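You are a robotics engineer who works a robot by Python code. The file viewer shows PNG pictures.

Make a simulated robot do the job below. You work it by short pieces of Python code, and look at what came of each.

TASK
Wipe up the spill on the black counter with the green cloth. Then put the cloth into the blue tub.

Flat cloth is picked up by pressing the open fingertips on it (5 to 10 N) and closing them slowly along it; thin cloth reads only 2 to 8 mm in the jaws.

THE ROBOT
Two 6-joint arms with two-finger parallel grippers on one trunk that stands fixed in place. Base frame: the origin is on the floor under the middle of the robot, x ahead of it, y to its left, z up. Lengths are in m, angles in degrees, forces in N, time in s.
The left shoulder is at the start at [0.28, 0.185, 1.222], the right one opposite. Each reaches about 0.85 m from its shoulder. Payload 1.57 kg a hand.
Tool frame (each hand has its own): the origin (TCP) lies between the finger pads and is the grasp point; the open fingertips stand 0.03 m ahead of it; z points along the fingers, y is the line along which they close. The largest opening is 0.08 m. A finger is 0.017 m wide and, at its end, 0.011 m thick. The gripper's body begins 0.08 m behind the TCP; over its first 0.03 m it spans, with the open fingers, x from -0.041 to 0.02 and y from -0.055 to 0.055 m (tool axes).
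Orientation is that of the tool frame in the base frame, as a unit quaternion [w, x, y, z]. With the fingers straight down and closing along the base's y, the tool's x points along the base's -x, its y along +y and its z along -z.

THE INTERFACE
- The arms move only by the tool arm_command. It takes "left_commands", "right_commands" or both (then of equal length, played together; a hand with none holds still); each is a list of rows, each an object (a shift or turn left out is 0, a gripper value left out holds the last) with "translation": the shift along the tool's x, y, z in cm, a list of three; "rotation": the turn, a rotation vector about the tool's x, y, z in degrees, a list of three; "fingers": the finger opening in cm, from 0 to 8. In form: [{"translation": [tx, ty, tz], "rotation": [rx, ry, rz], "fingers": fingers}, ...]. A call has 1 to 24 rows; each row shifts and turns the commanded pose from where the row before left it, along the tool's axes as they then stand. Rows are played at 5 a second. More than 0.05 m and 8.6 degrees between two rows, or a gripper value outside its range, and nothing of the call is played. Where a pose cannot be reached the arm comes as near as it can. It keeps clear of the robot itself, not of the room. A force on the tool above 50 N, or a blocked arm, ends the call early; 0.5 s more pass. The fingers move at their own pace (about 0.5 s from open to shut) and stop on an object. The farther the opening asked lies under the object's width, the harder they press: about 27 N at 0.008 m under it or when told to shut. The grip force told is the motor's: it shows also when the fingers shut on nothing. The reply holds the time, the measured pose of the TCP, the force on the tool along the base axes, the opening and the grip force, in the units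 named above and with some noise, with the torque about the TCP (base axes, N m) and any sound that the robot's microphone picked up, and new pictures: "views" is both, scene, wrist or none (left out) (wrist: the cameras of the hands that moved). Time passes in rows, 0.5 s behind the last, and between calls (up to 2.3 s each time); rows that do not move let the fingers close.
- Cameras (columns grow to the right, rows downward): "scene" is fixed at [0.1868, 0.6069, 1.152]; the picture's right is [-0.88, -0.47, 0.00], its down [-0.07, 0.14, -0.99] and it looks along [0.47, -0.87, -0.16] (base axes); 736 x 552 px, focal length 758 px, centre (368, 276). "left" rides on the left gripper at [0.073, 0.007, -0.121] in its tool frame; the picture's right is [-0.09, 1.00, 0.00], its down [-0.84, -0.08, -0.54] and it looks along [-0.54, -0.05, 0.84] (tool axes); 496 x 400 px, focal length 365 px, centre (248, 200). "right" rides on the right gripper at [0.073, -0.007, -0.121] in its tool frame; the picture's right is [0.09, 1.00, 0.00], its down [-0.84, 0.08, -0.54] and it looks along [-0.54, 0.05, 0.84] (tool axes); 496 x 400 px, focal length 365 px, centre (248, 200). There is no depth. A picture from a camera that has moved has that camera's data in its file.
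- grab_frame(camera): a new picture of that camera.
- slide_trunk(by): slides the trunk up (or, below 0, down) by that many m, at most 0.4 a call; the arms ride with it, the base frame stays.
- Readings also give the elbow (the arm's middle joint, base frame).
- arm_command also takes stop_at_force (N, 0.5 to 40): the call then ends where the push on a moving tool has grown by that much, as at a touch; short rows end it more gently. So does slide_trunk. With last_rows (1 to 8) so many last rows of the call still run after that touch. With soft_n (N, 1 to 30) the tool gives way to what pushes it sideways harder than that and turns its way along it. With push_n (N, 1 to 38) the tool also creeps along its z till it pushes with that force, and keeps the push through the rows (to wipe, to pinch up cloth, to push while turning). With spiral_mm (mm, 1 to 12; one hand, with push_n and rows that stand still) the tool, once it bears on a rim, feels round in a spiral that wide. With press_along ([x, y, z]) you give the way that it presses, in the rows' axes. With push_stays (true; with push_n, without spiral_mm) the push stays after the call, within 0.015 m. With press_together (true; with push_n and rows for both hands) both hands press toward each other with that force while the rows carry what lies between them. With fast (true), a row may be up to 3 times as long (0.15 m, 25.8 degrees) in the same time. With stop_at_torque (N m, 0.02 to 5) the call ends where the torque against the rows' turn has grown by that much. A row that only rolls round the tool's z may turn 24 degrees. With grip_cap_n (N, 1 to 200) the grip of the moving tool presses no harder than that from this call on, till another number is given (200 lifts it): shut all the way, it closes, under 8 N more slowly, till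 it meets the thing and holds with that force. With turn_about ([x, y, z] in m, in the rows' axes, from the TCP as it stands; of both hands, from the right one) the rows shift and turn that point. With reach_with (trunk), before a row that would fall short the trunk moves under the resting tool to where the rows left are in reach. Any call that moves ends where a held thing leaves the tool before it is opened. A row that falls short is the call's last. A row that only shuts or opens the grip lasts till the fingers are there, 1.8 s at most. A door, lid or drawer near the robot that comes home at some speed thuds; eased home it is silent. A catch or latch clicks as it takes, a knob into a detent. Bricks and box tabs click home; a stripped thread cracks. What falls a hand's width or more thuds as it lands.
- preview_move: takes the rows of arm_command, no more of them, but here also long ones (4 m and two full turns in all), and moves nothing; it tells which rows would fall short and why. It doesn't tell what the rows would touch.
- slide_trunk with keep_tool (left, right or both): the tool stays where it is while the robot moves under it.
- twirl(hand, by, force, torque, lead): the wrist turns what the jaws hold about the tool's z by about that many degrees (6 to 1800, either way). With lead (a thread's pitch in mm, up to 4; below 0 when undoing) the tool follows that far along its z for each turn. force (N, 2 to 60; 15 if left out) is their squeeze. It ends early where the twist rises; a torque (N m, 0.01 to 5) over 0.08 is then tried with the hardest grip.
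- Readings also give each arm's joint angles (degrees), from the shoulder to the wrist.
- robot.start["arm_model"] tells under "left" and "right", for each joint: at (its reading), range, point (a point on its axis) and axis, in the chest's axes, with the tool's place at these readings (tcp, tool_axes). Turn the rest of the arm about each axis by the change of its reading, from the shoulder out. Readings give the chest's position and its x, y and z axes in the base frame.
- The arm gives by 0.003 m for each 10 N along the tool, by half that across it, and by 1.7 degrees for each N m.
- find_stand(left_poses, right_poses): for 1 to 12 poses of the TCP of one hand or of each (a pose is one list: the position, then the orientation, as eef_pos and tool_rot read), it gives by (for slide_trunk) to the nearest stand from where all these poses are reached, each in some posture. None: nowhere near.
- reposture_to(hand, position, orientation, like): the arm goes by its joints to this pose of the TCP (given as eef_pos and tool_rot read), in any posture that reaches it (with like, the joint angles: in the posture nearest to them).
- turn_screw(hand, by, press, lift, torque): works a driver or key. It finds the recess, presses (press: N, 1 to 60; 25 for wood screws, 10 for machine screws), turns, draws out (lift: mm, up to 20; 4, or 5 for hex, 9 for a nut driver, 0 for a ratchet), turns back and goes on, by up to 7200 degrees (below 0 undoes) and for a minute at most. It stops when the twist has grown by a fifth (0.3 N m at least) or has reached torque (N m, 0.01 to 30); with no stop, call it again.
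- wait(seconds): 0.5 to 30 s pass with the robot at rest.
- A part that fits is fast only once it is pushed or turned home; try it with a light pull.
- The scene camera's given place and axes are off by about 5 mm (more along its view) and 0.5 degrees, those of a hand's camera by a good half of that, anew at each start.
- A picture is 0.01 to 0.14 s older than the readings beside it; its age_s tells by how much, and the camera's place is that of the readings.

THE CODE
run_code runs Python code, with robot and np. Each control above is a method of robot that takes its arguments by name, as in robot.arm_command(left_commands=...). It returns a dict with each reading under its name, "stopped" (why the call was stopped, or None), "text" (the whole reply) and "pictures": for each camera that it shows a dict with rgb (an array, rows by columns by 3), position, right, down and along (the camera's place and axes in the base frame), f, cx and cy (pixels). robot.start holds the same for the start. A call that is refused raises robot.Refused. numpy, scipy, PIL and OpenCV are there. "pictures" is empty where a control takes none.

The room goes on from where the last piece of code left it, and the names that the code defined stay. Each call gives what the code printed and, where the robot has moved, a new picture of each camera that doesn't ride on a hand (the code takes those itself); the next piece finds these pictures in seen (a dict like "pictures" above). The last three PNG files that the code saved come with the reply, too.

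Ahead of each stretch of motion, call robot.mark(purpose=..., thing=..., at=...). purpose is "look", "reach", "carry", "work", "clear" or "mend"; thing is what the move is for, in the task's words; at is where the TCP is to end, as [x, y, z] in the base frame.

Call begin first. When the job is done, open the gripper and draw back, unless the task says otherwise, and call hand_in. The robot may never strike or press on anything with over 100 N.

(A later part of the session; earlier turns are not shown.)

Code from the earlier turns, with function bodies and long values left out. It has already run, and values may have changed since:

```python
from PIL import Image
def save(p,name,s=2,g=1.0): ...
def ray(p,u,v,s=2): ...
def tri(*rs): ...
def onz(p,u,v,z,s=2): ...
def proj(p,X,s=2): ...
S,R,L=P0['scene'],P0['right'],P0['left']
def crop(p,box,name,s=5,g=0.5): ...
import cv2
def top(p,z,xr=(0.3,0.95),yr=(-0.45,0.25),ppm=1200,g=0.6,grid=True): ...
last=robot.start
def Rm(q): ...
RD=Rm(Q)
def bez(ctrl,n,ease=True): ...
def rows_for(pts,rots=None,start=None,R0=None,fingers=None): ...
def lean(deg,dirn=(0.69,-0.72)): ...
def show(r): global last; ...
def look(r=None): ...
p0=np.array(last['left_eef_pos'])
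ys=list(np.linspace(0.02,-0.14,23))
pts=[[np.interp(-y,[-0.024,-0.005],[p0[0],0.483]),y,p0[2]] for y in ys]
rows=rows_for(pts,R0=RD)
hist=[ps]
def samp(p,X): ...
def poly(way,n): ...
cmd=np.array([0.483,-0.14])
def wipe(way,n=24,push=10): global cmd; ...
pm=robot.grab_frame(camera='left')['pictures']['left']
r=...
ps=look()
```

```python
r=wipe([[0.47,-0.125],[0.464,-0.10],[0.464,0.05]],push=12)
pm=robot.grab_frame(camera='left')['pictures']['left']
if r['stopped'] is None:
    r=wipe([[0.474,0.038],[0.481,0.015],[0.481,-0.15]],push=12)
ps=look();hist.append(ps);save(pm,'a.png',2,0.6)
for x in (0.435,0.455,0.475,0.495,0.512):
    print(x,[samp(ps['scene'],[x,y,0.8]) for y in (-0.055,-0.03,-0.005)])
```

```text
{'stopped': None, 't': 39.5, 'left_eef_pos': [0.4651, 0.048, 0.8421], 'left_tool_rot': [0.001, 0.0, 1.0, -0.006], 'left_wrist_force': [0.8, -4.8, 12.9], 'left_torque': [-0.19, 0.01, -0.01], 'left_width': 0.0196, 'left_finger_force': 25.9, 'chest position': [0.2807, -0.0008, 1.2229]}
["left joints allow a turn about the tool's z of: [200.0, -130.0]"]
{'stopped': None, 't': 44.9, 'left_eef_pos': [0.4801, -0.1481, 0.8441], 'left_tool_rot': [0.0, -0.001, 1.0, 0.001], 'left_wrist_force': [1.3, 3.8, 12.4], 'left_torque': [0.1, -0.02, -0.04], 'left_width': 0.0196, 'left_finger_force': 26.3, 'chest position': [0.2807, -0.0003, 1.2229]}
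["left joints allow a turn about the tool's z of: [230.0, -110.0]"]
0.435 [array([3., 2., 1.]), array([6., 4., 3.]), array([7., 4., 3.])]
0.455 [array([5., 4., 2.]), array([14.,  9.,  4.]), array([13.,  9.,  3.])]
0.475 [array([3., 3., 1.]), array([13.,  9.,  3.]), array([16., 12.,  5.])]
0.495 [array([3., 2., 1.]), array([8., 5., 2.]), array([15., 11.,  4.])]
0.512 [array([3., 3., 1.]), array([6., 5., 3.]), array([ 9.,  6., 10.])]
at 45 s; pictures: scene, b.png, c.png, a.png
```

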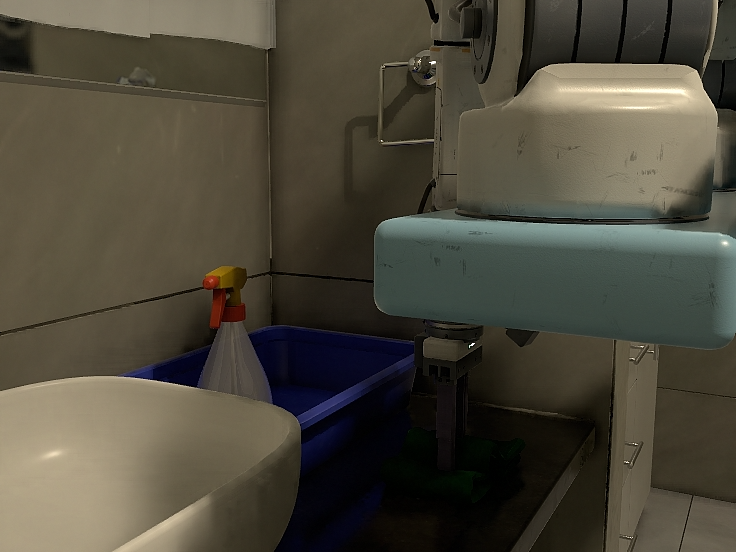

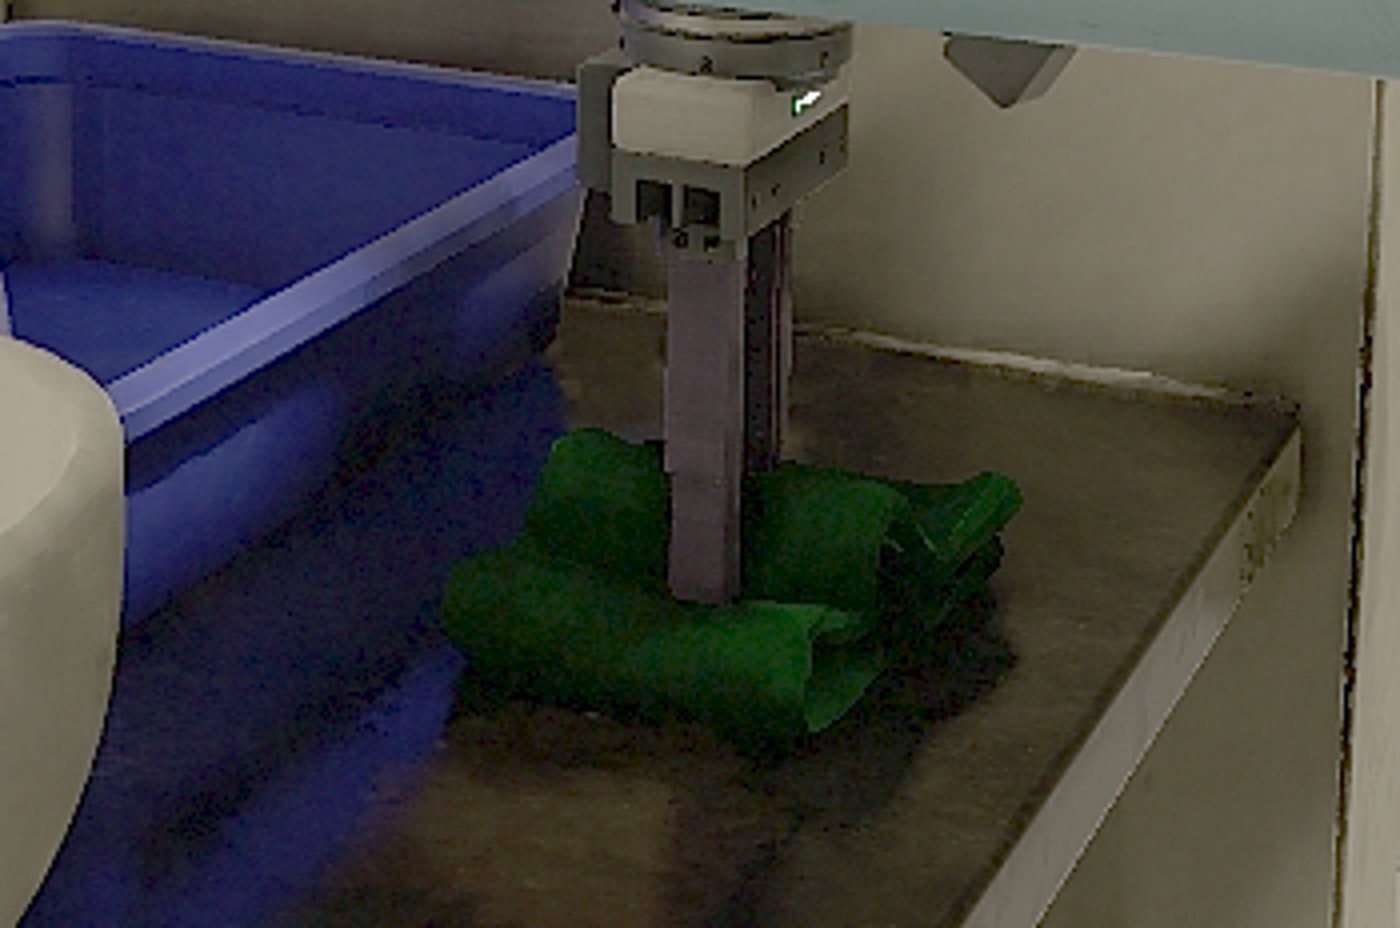

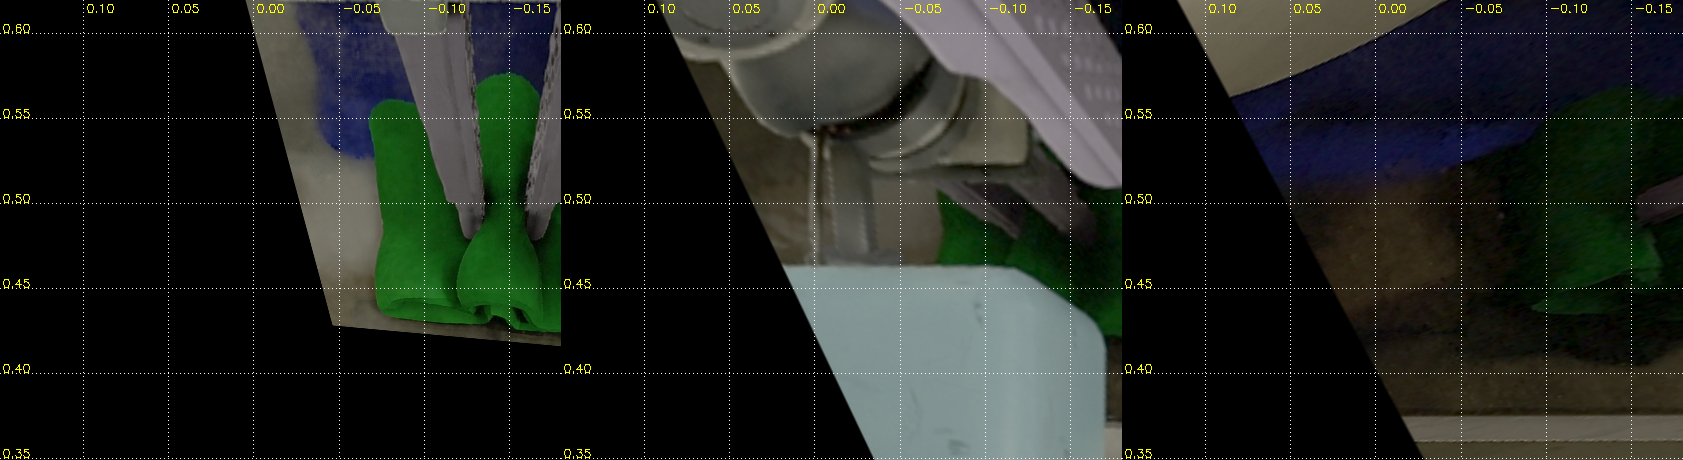

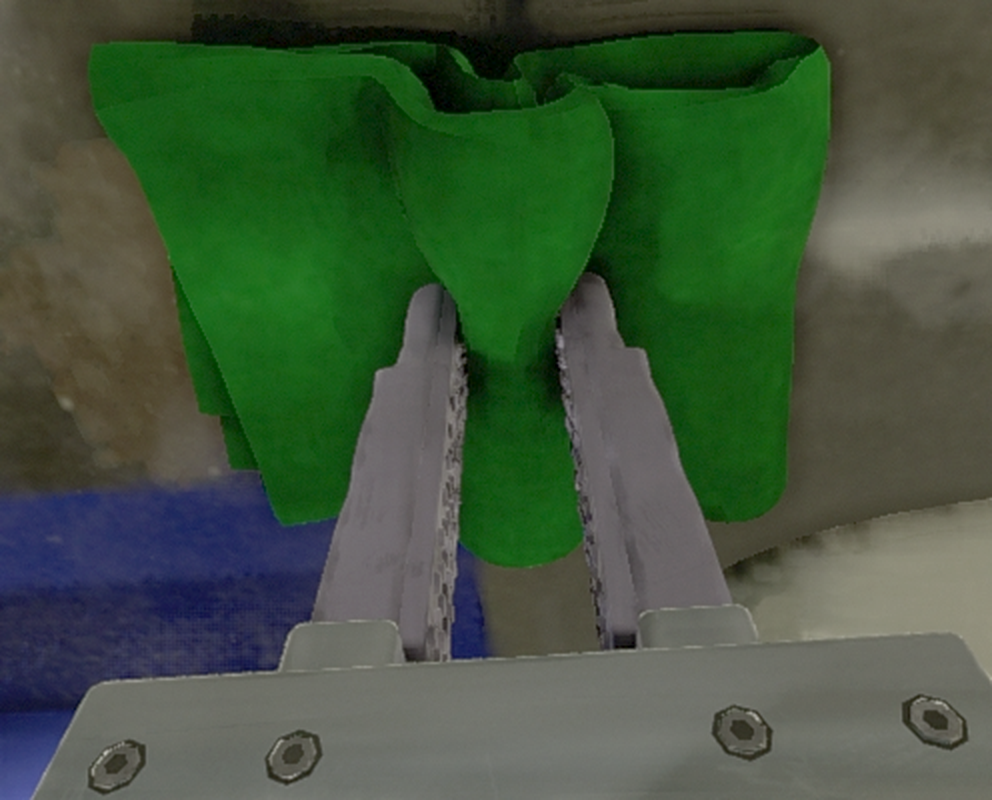

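```python
def avg(c,n=8):
    fs=[robot.grab_frame(camera=c)['pictures'][c] for _ in range(n)]
    p=dict(fs[0]);p['rgb']=np.mean([f['rgb'].astype(float) for f in fs],0);return p
A3=avg('scene')
r=wipe([[0.47,-0.125],[0.464,-0.10],[0.464,0.05]],push=12)
pm=robot.grab_frame(camera='left')['pictures']['left']
if r['stopped'] is None:
    r=wipe([[0.474,0.038],[0.481,0.015],[0.481,-0.15]],push=12)
ps=look();hist.append(ps);save(pm,'a.png',2,0.6)
A4=avg('scene')
def enh(p,box=(320,470,500,552),k=8,s=5):
    im=cv2.GaussianBlur(p['rgb'].astype(np.float32),(0,0),0.8)
    I=Image.fromarray(np.clip(im*k,0,255).astype(np.uint8)).crop(box);return np.array(I.resize((I.width*s,I.height*s),Image.BICUBIC))
Image.fromarray(np.vstack([enh(hist[1]['scene']),enh(A3),enh(A4)])).save('b.png')
for x in (0.435,0.455,0.475,0.495,0.512):
    print(x,[samp(ps['scene'],[x,y,0.8]) for y in (-0.055,-0.03,-0.005)])
```

```text
{'stopped': None, 't': 50.2, 'left_eef_pos': [0.4647, 0.0486, 0.8435], 'left_tool_rot': [0.003, 0.0, 1.0, -0.005], 'left_wrist_force': [1.1, -5.0, 12.9], 'left_torque': [-0.19, 0.02, 0.0], 'left_width': 0.0196, 'left_finger_force': 25.7, 'chest position': [0.2807, -0.0008, 1.2229]}
["left joints allow a turn about the tool's z of: [200.0, -130.0]"]
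{'stopped': None, 't': 55.5, 'left_eef_pos': [0.4803, -0.1461, 0.8428], 'left_tool_rot': [-0.001, -0.001, 1.0, 0.001], 'left_wrist_force': [-0.5, 5.0, 11.7], 'left_torque': [0.1, -0.05, 0.0], 'left_width': 0.0198, 'left_finger_force': 25.6, 'chest position': [0.2807, -0.0003, 1.2229]}
["left joints allow a turn about the tool's z of: [230.0, -110.0]"]
0.435 [array([2., 2., 1.]), array([3., 2., 2.]), array([3., 3., 2.])]
0.455 [array([1., 1., 0.]), array([8., 6., 3.]), array([9., 8., 4.])]
0.475 [array([1., 1., 1.]), array([7., 6., 2.]), array([12.,  9.,  4.])]
0.495 [array([1., 1., 0.]), array([4., 4., 2.]), array([10.,  8.,  4.])]
0.512 [array([1., 1., 0.]), array([3., 2., 2.]), array([5., 4., 8.])]
at 56 s; pictures: scene, c.png, a.png, b.png
```

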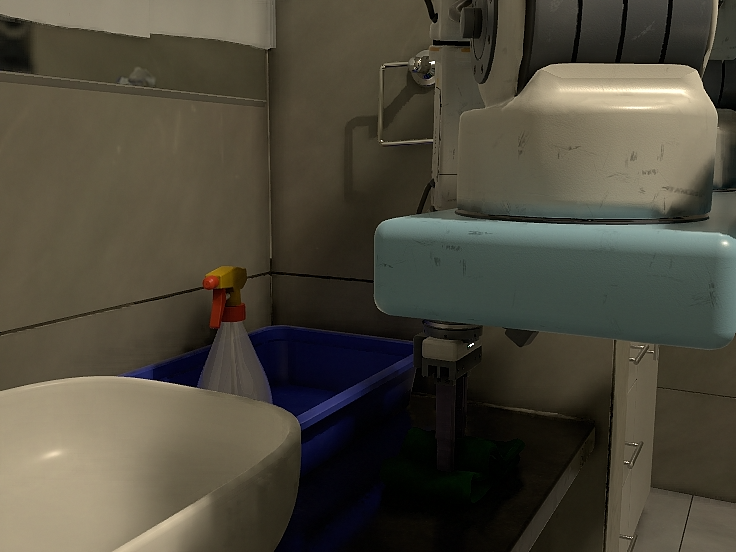

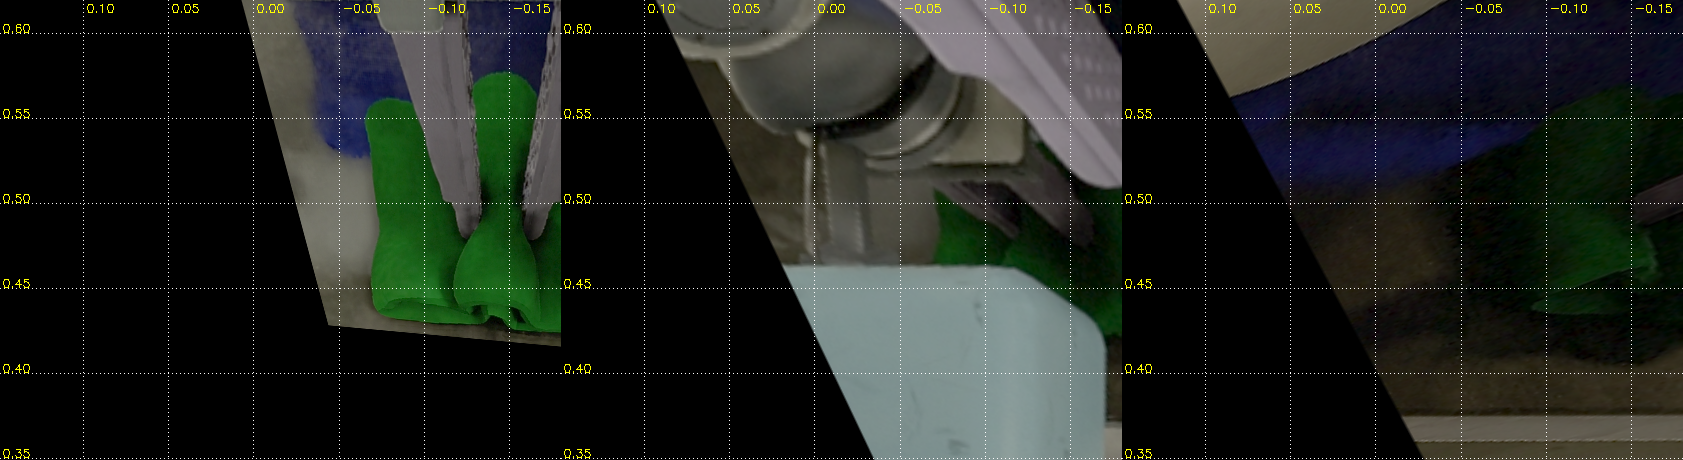

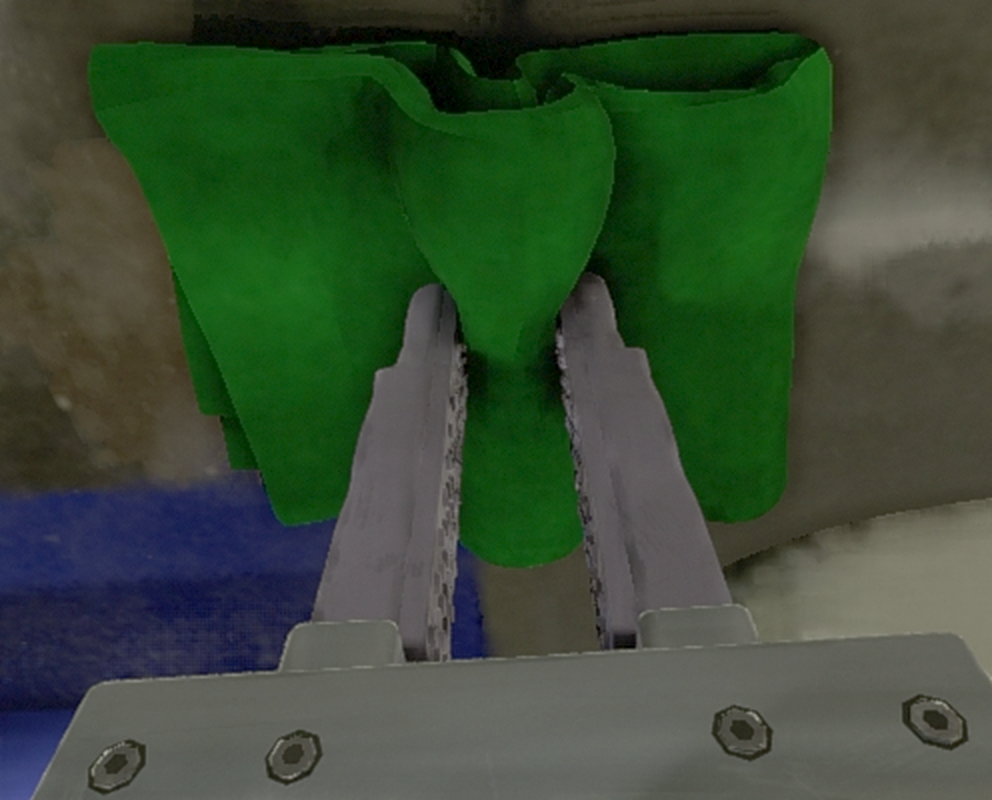

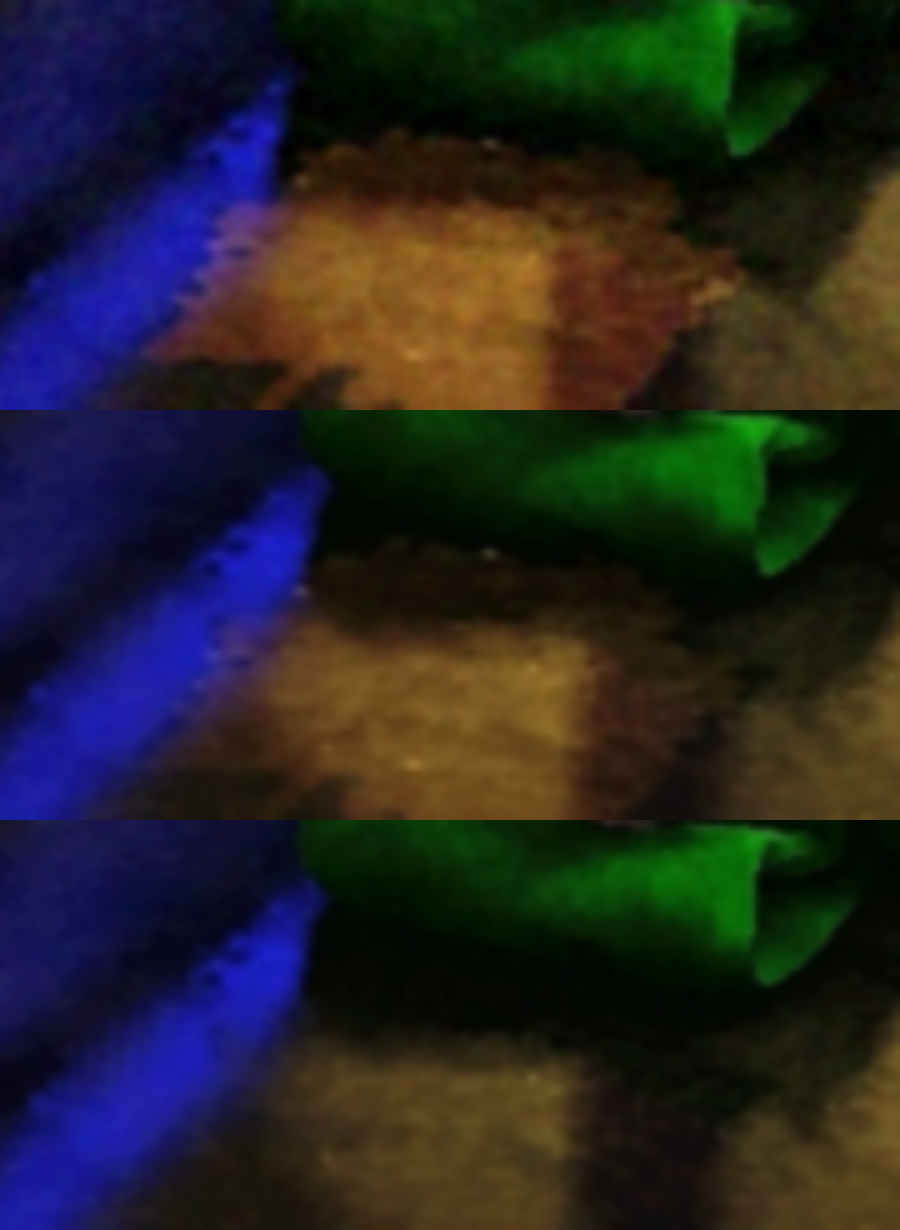

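```python
pts=[[*q,0.844] for q in poly([cmd,[0.474,-0.10],[0.462,0.0],[0.457,0.075]],8)]
print(robot.preview_move(left_commands=rows_for(pts,start=[*cmd,0.844],R0=RD))['text'])
r=wipe([[0.474,-0.10],[0.462,0.0],[0.457,0.075]],n=22,push=12)
q1=avg('left',4)
if r['stopped'] is None:
    r=wipe([[0.468,0.045],[0.472,0.02],[0.472,-0.05]],n=15,push=12)
q2=avg('left',4)
for q,n in((q1,'a.png'),(q2,'b.png')):save(q,n,2,0.6)
Image.fromarray(np.hstack([top(p,0.80,(0.35,0.62),(-0.2,0.22),1900) for p in (q1,q2)])).save('c.png')
```

```text
every row is in reach
{'stopped': None, 't': 60.7, 'left_eef_pos': [0.458, 0.0753, 0.8448], 'left_tool_rot': [0.002, 0.001, 1.0, -0.005], 'left_wrist_force': [1.2, -4.1, 12.3], 'left_torque': [-0.19, 0.0, -0.02], 'left_width': 0.0197, 'left_finger_force': 25.3, 'chest position': [0.2807, -0.0008, 1.2229]}
["left joints allow a turn about the tool's z of: [200.0, -140.0]"]
{'stopped': None, 't': 64.2, 'left_eef_pos': [0.4707, -0.0461, 0.8437], 'left_tool_rot': [-0.001, 0.0, 1.0, 0.001], 'left_wrist_force': [-0.4, 4.4, 12.0], 'left_torque': [0.1, 0.0, 0.0], 'left_width': 0.0197, 'left_finger_force': 26.0, 'chest position': [0.2807, -0.0003, 1.2229]}
["left joints allow a turn about the tool's z of: [220.0, -120.0]"]
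at 64 s; pictures: scene, a.png, b.png, c.png
```

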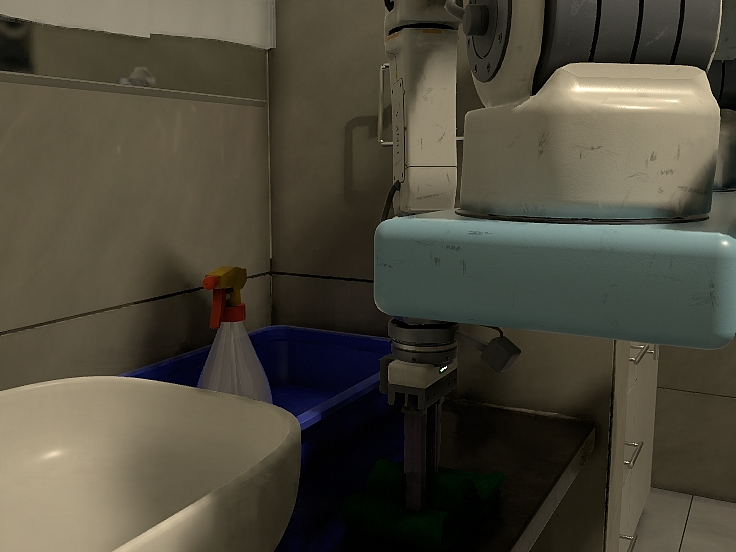

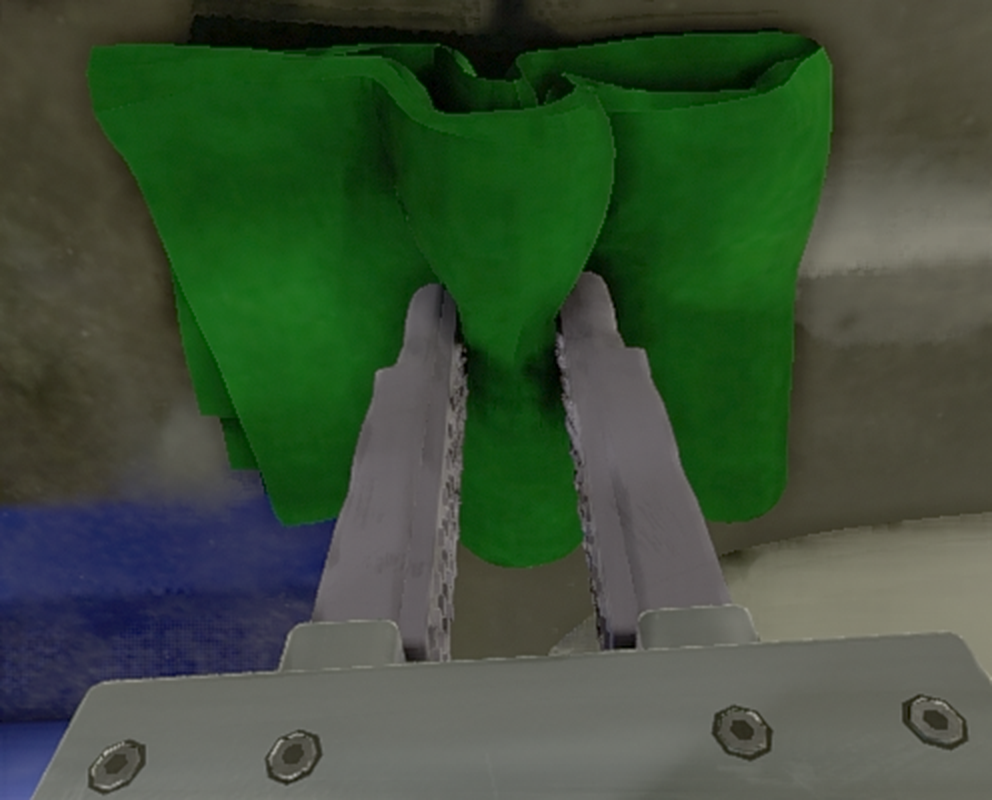

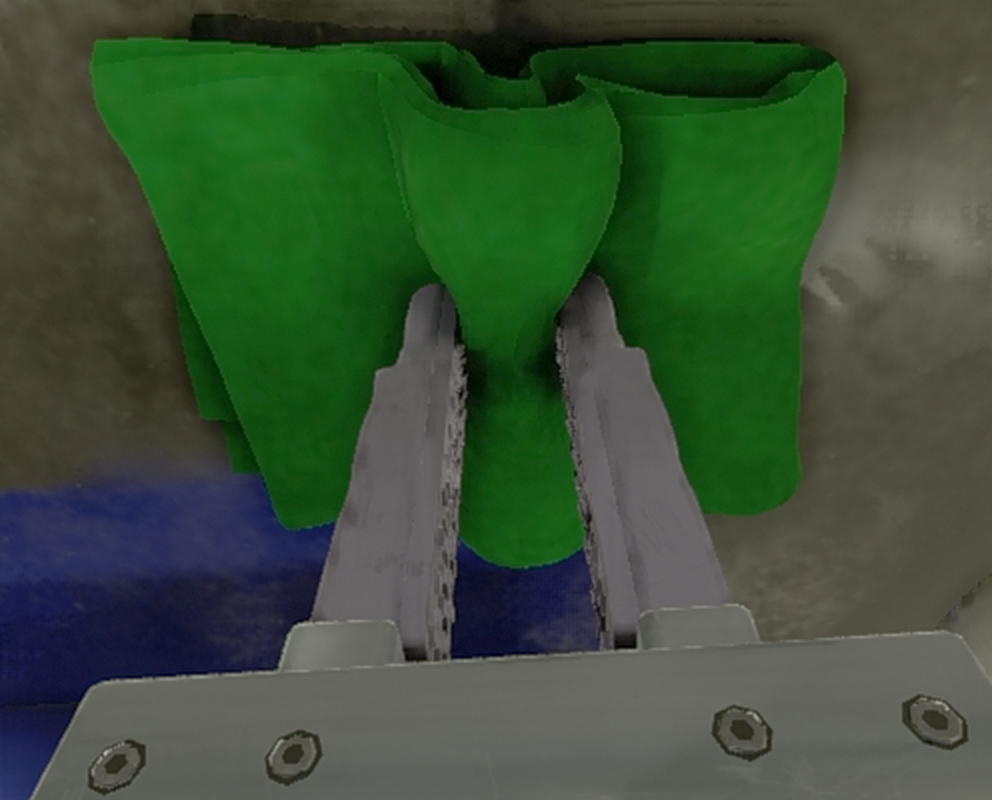

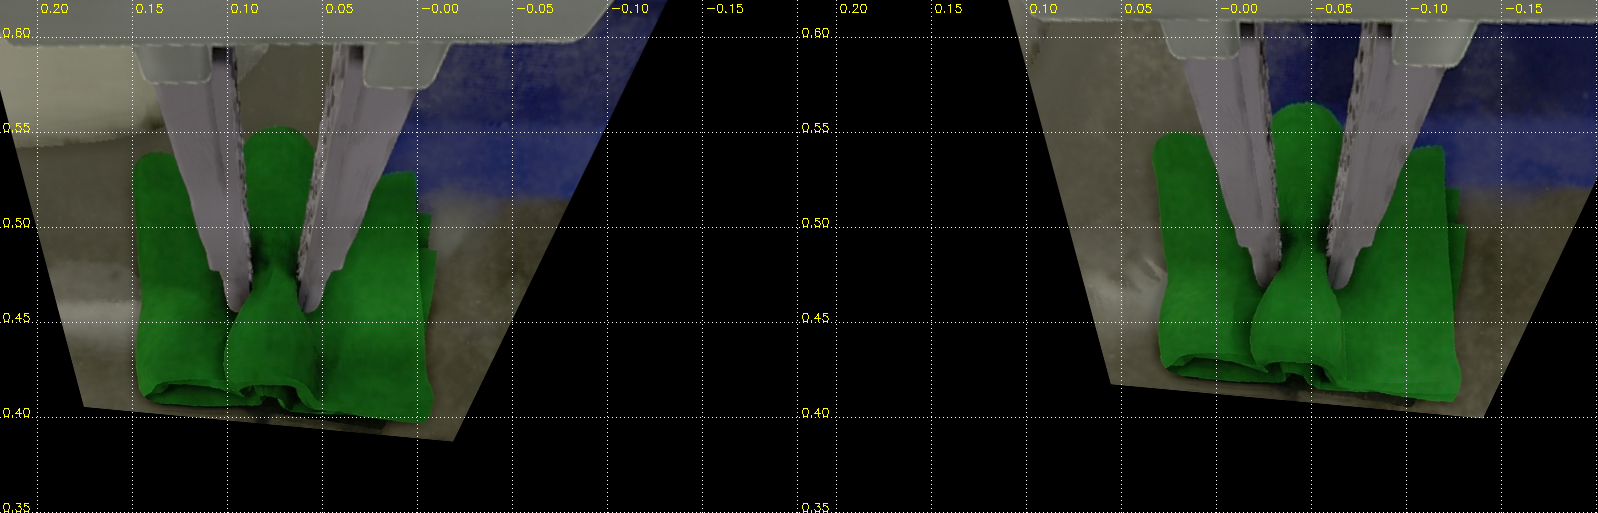

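```python
def rg(p):
    im=cv2.GaussianBlur(p['rgb'].astype(np.float32),(0,0),1.5)
    return np.clip((im[...,0]-im[...,1])*16+30,0,255).astype(np.uint8)
Image.fromarray(np.hstack([rg(pm),rg(q1),rg(q2)])).save('a.png')
# bottle
print('bottle base',onz(L,275,310,0.805),onz(R,690,560,0.805))
for uv in [(467,625),(410,565),(490,545),(455,533),(430,655)]:
    o,d=ray(S,*uv)
    for y in(-0.12,-0.07): print(uv,y,(o+d*(y-o[1])/d[1]).round(3))
print('collar',tri(ray(S,467,625),ray(L,215,405)))
print('head back',tri(ray(S,482,540),ray(L,142,465)))
```

```text
bottle base [ 0.7672 -0.1294  0.805 ] [ 0.7724 -0.1223  0.805 ]
(467, 625) -0.12 [ 0.765 -0.12   0.962]
(467, 625) -0.07 [ 0.726 -0.07   0.975]
(410, 565) -0.12 [ 0.809 -0.12   0.996]
(410, 565) -0.07 [ 0.766 -0.07   1.007]
(490, 545) -0.12 [ 0.746 -0.12   1.013]
(490, 545) -0.07 [ 0.708 -0.07   1.023]
(455, 533) -0.12 [ 0.773 -0.12   1.019]
(455, 533) -0.07 [ 0.732 -0.07   1.028]
(430, 655) -0.12 [ 0.795 -0.12   0.94 ]
(430, 655) -0.07 [ 0.753 -0.07   0.955]
collar (array([ 0.7591, -0.1195,  0.9622]), [0.0048, 0.0048])
head back (array([ 0.7651, -0.1458,  1.0108]), [0.0057, 0.0057])
at 64 s; pictures: a.png
```

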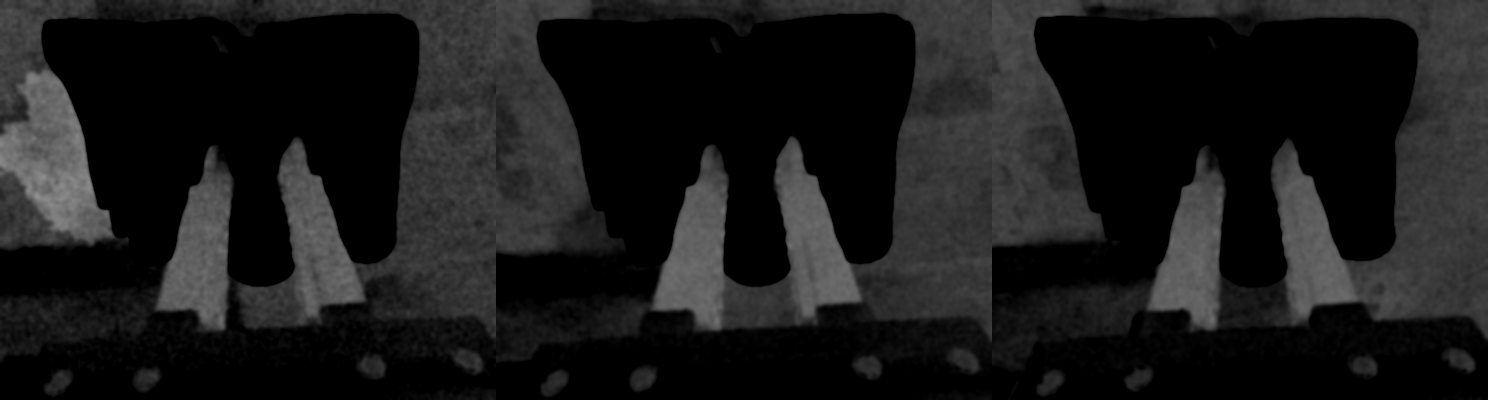

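```python
p0=np.array([*cmd,last['left_eef_pos'][2]-0.003])
path=bez([p0,p0+[0,0,0.10],[0.485,-0.13,1.0],[0.535,-0.205,1.02]],11)
rots=[lean(a) for a in np.r_[1e-6,1e-6,np.linspace(0.5,5,9)]]
rows=rows_for(path,rots,start=p0,R0=RD)
print(robot.preview_move(left_commands=rows)['text'])
robot.mark(purpose='carry',thing='green cloth',at=[0.535,-0.205,1.02])
r=robot.arm_command(left_commands=rows);show(r)
A5=avg('scene');crop(A5,(250,280,620,552),'b.png',4)
save(avg('left',2),'a.png',2,0.6);save(avg('right',2),'c.png',2,0.6)
```

```text
every row is in reach
{'stopped': None, 't': 67.1, 'left_eef_pos': [0.5339, -0.2028, 1.0187], 'left_tool_rot': [0.03, 0.0, 0.999, -0.032], 'left_wrist_force': [0.0, 0.4, -0.9], 'left_torque': [0.04, 0.03, 0.0], 'left_width': 0.0197, 'left_finger_force': 24.7, 'chest position': [0.281, -0.0006, 1.2228]}
["left joints allow a turn about the tool's z of: [230.0, -110.0]"]
at 68 s; pictures: scene, b.png, a.png, c.png
```

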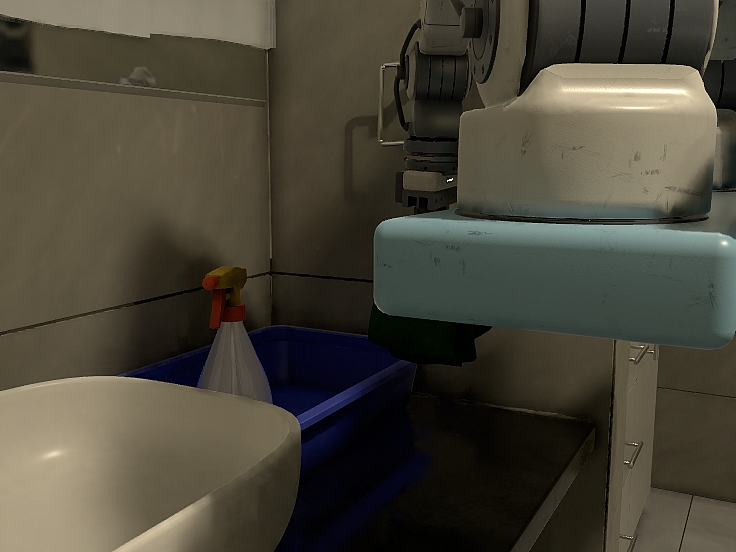

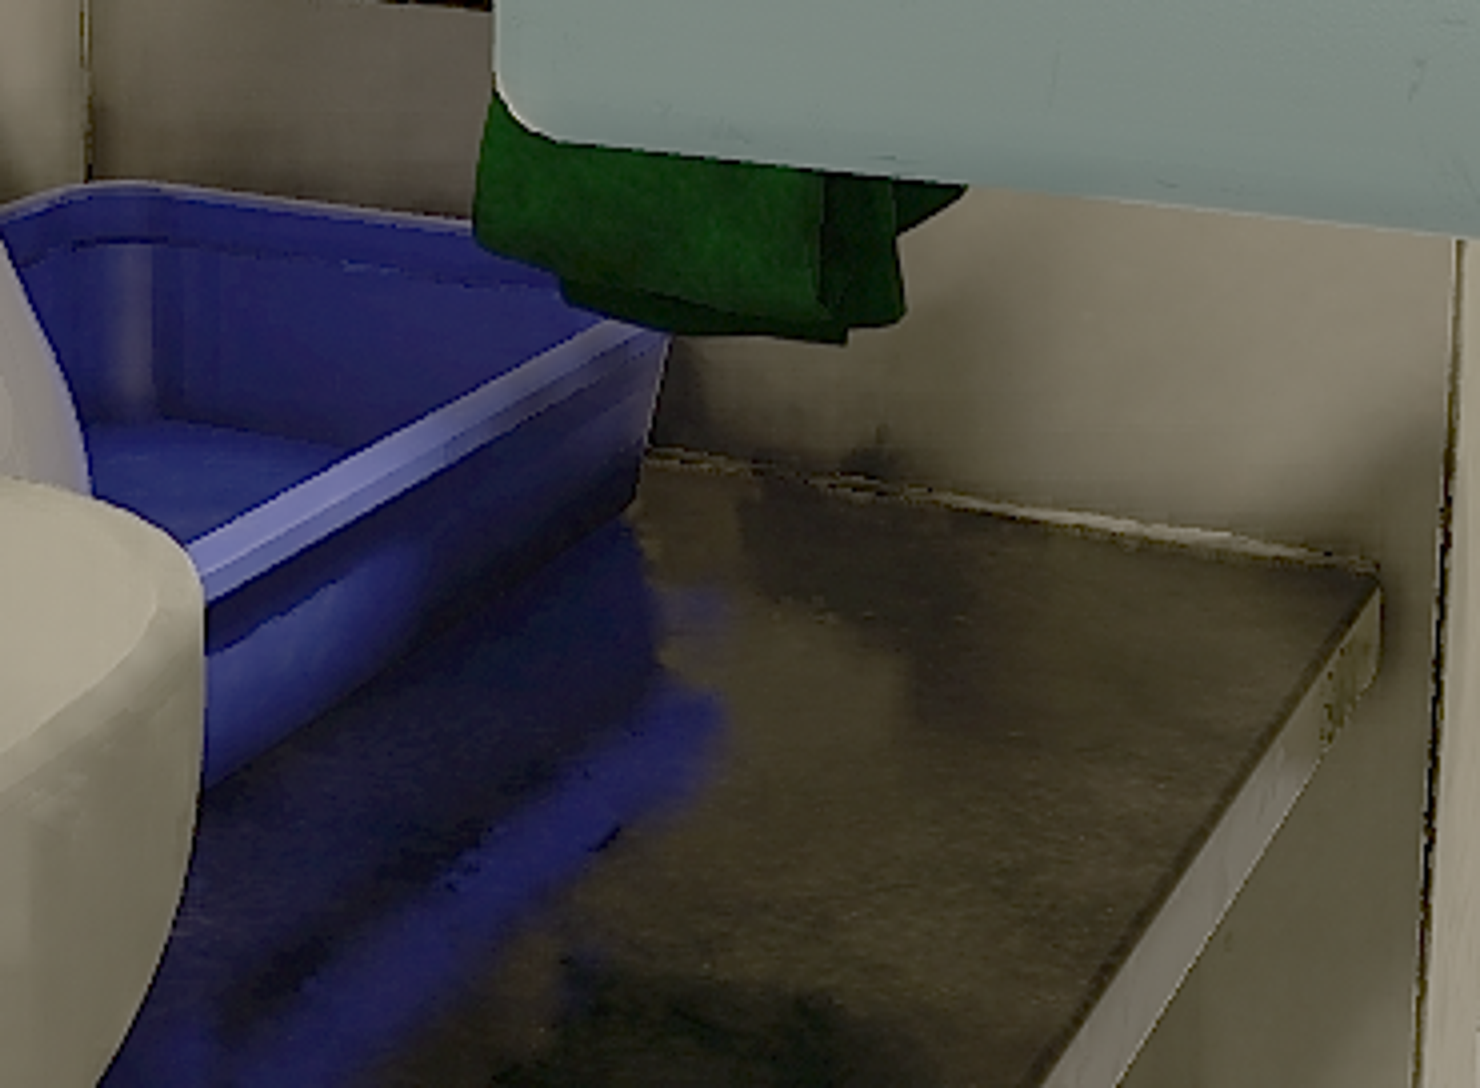

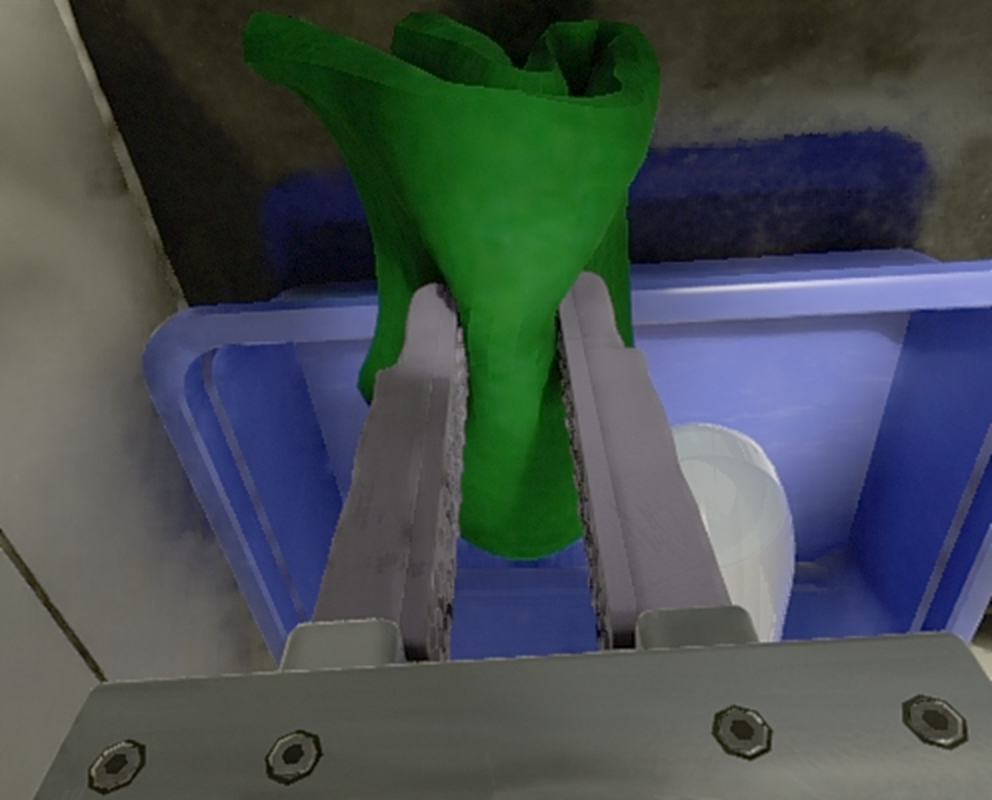

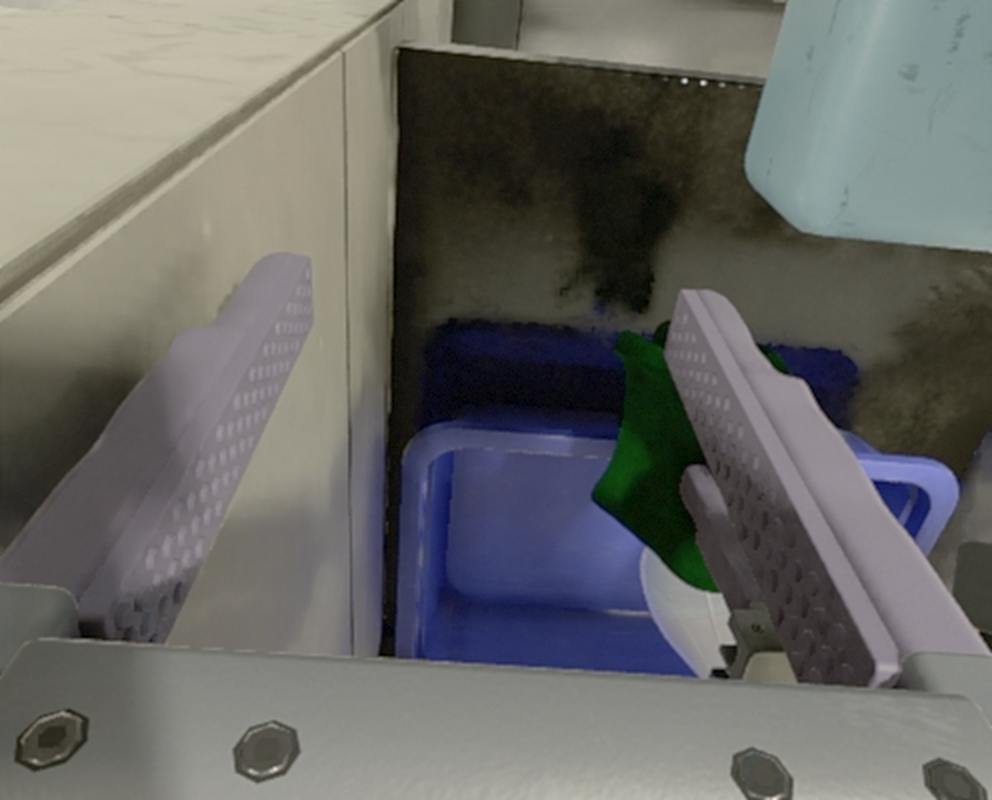

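```python
p0=np.array([0.535,-0.205,1.02])
goal=[0.728,-0.262,0.878]
path=bez([p0,[0.65,-0.26,1.04],[0.735,-0.262,1.06],[0.728,-0.262,1.01],goal],16)
rots=[lean(a) for a in np.r_[np.linspace(6,15,8),[15]*8]]
print(path.round(3))
rows=rows_for(path,rots,start=p0,R0=lean(5))
t=robot.preview_move(left_commands=rows)['text'];print(t)
if t.startswith('every'):
    robot.mark(purpose='carry',thing='green cloth',at=goal)
    r=robot.arm_command(left_commands=rows);show(r)
    crop(avg('scene',2),(130,150,480,450),'b.png',4)
    save(avg('left',2),'a.png',2,0.6);save(avg('right',2),'c.png',2,0.6)
```

```text
[[ 0.543 -0.209  1.021]
 [ 0.555 -0.214  1.024]
 [ 0.572 -0.221  1.026]
 [ 0.591 -0.229  1.03 ]
 [ 0.614 -0.236  1.033]
 [ 0.638 -0.244  1.036]
 [ 0.665 -0.251  1.037]
 [ 0.692 -0.257  1.032]
 [ 0.714 -0.26   1.015]
 [ 0.723 -0.262  0.99 ]
 [ 0.727 -0.262  0.964]
 [ 0.728 -0.262  0.94 ]
 [ 0.728 -0.262  0.918]
 [ 0.728 -0.262  0.901]
 [ 0.728 -0.262  0.887]
 [ 0.728 -0.262  0.878]]
every row is in reach
{'stopped': None, 't': 71.5, 'left_eef_pos': [0.7285, -0.2599, 0.8778], 'left_tool_rot': [0.092, 0.0, 0.991, -0.095], 'left_wrist_force': [-0.3, 0.1, -0.3], 'left_torque': [0.15, 0.01, 0.01], 'left_width': 0.0196, 'left_finger_force': 25.6, 'chest position': [0.2809, -0.0006, 1.2229]}
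["left joints allow a turn about the tool's z of: [210.0, -130.0]"]
at 71 s; pictures: scene, b.png, a.png, c.png
```

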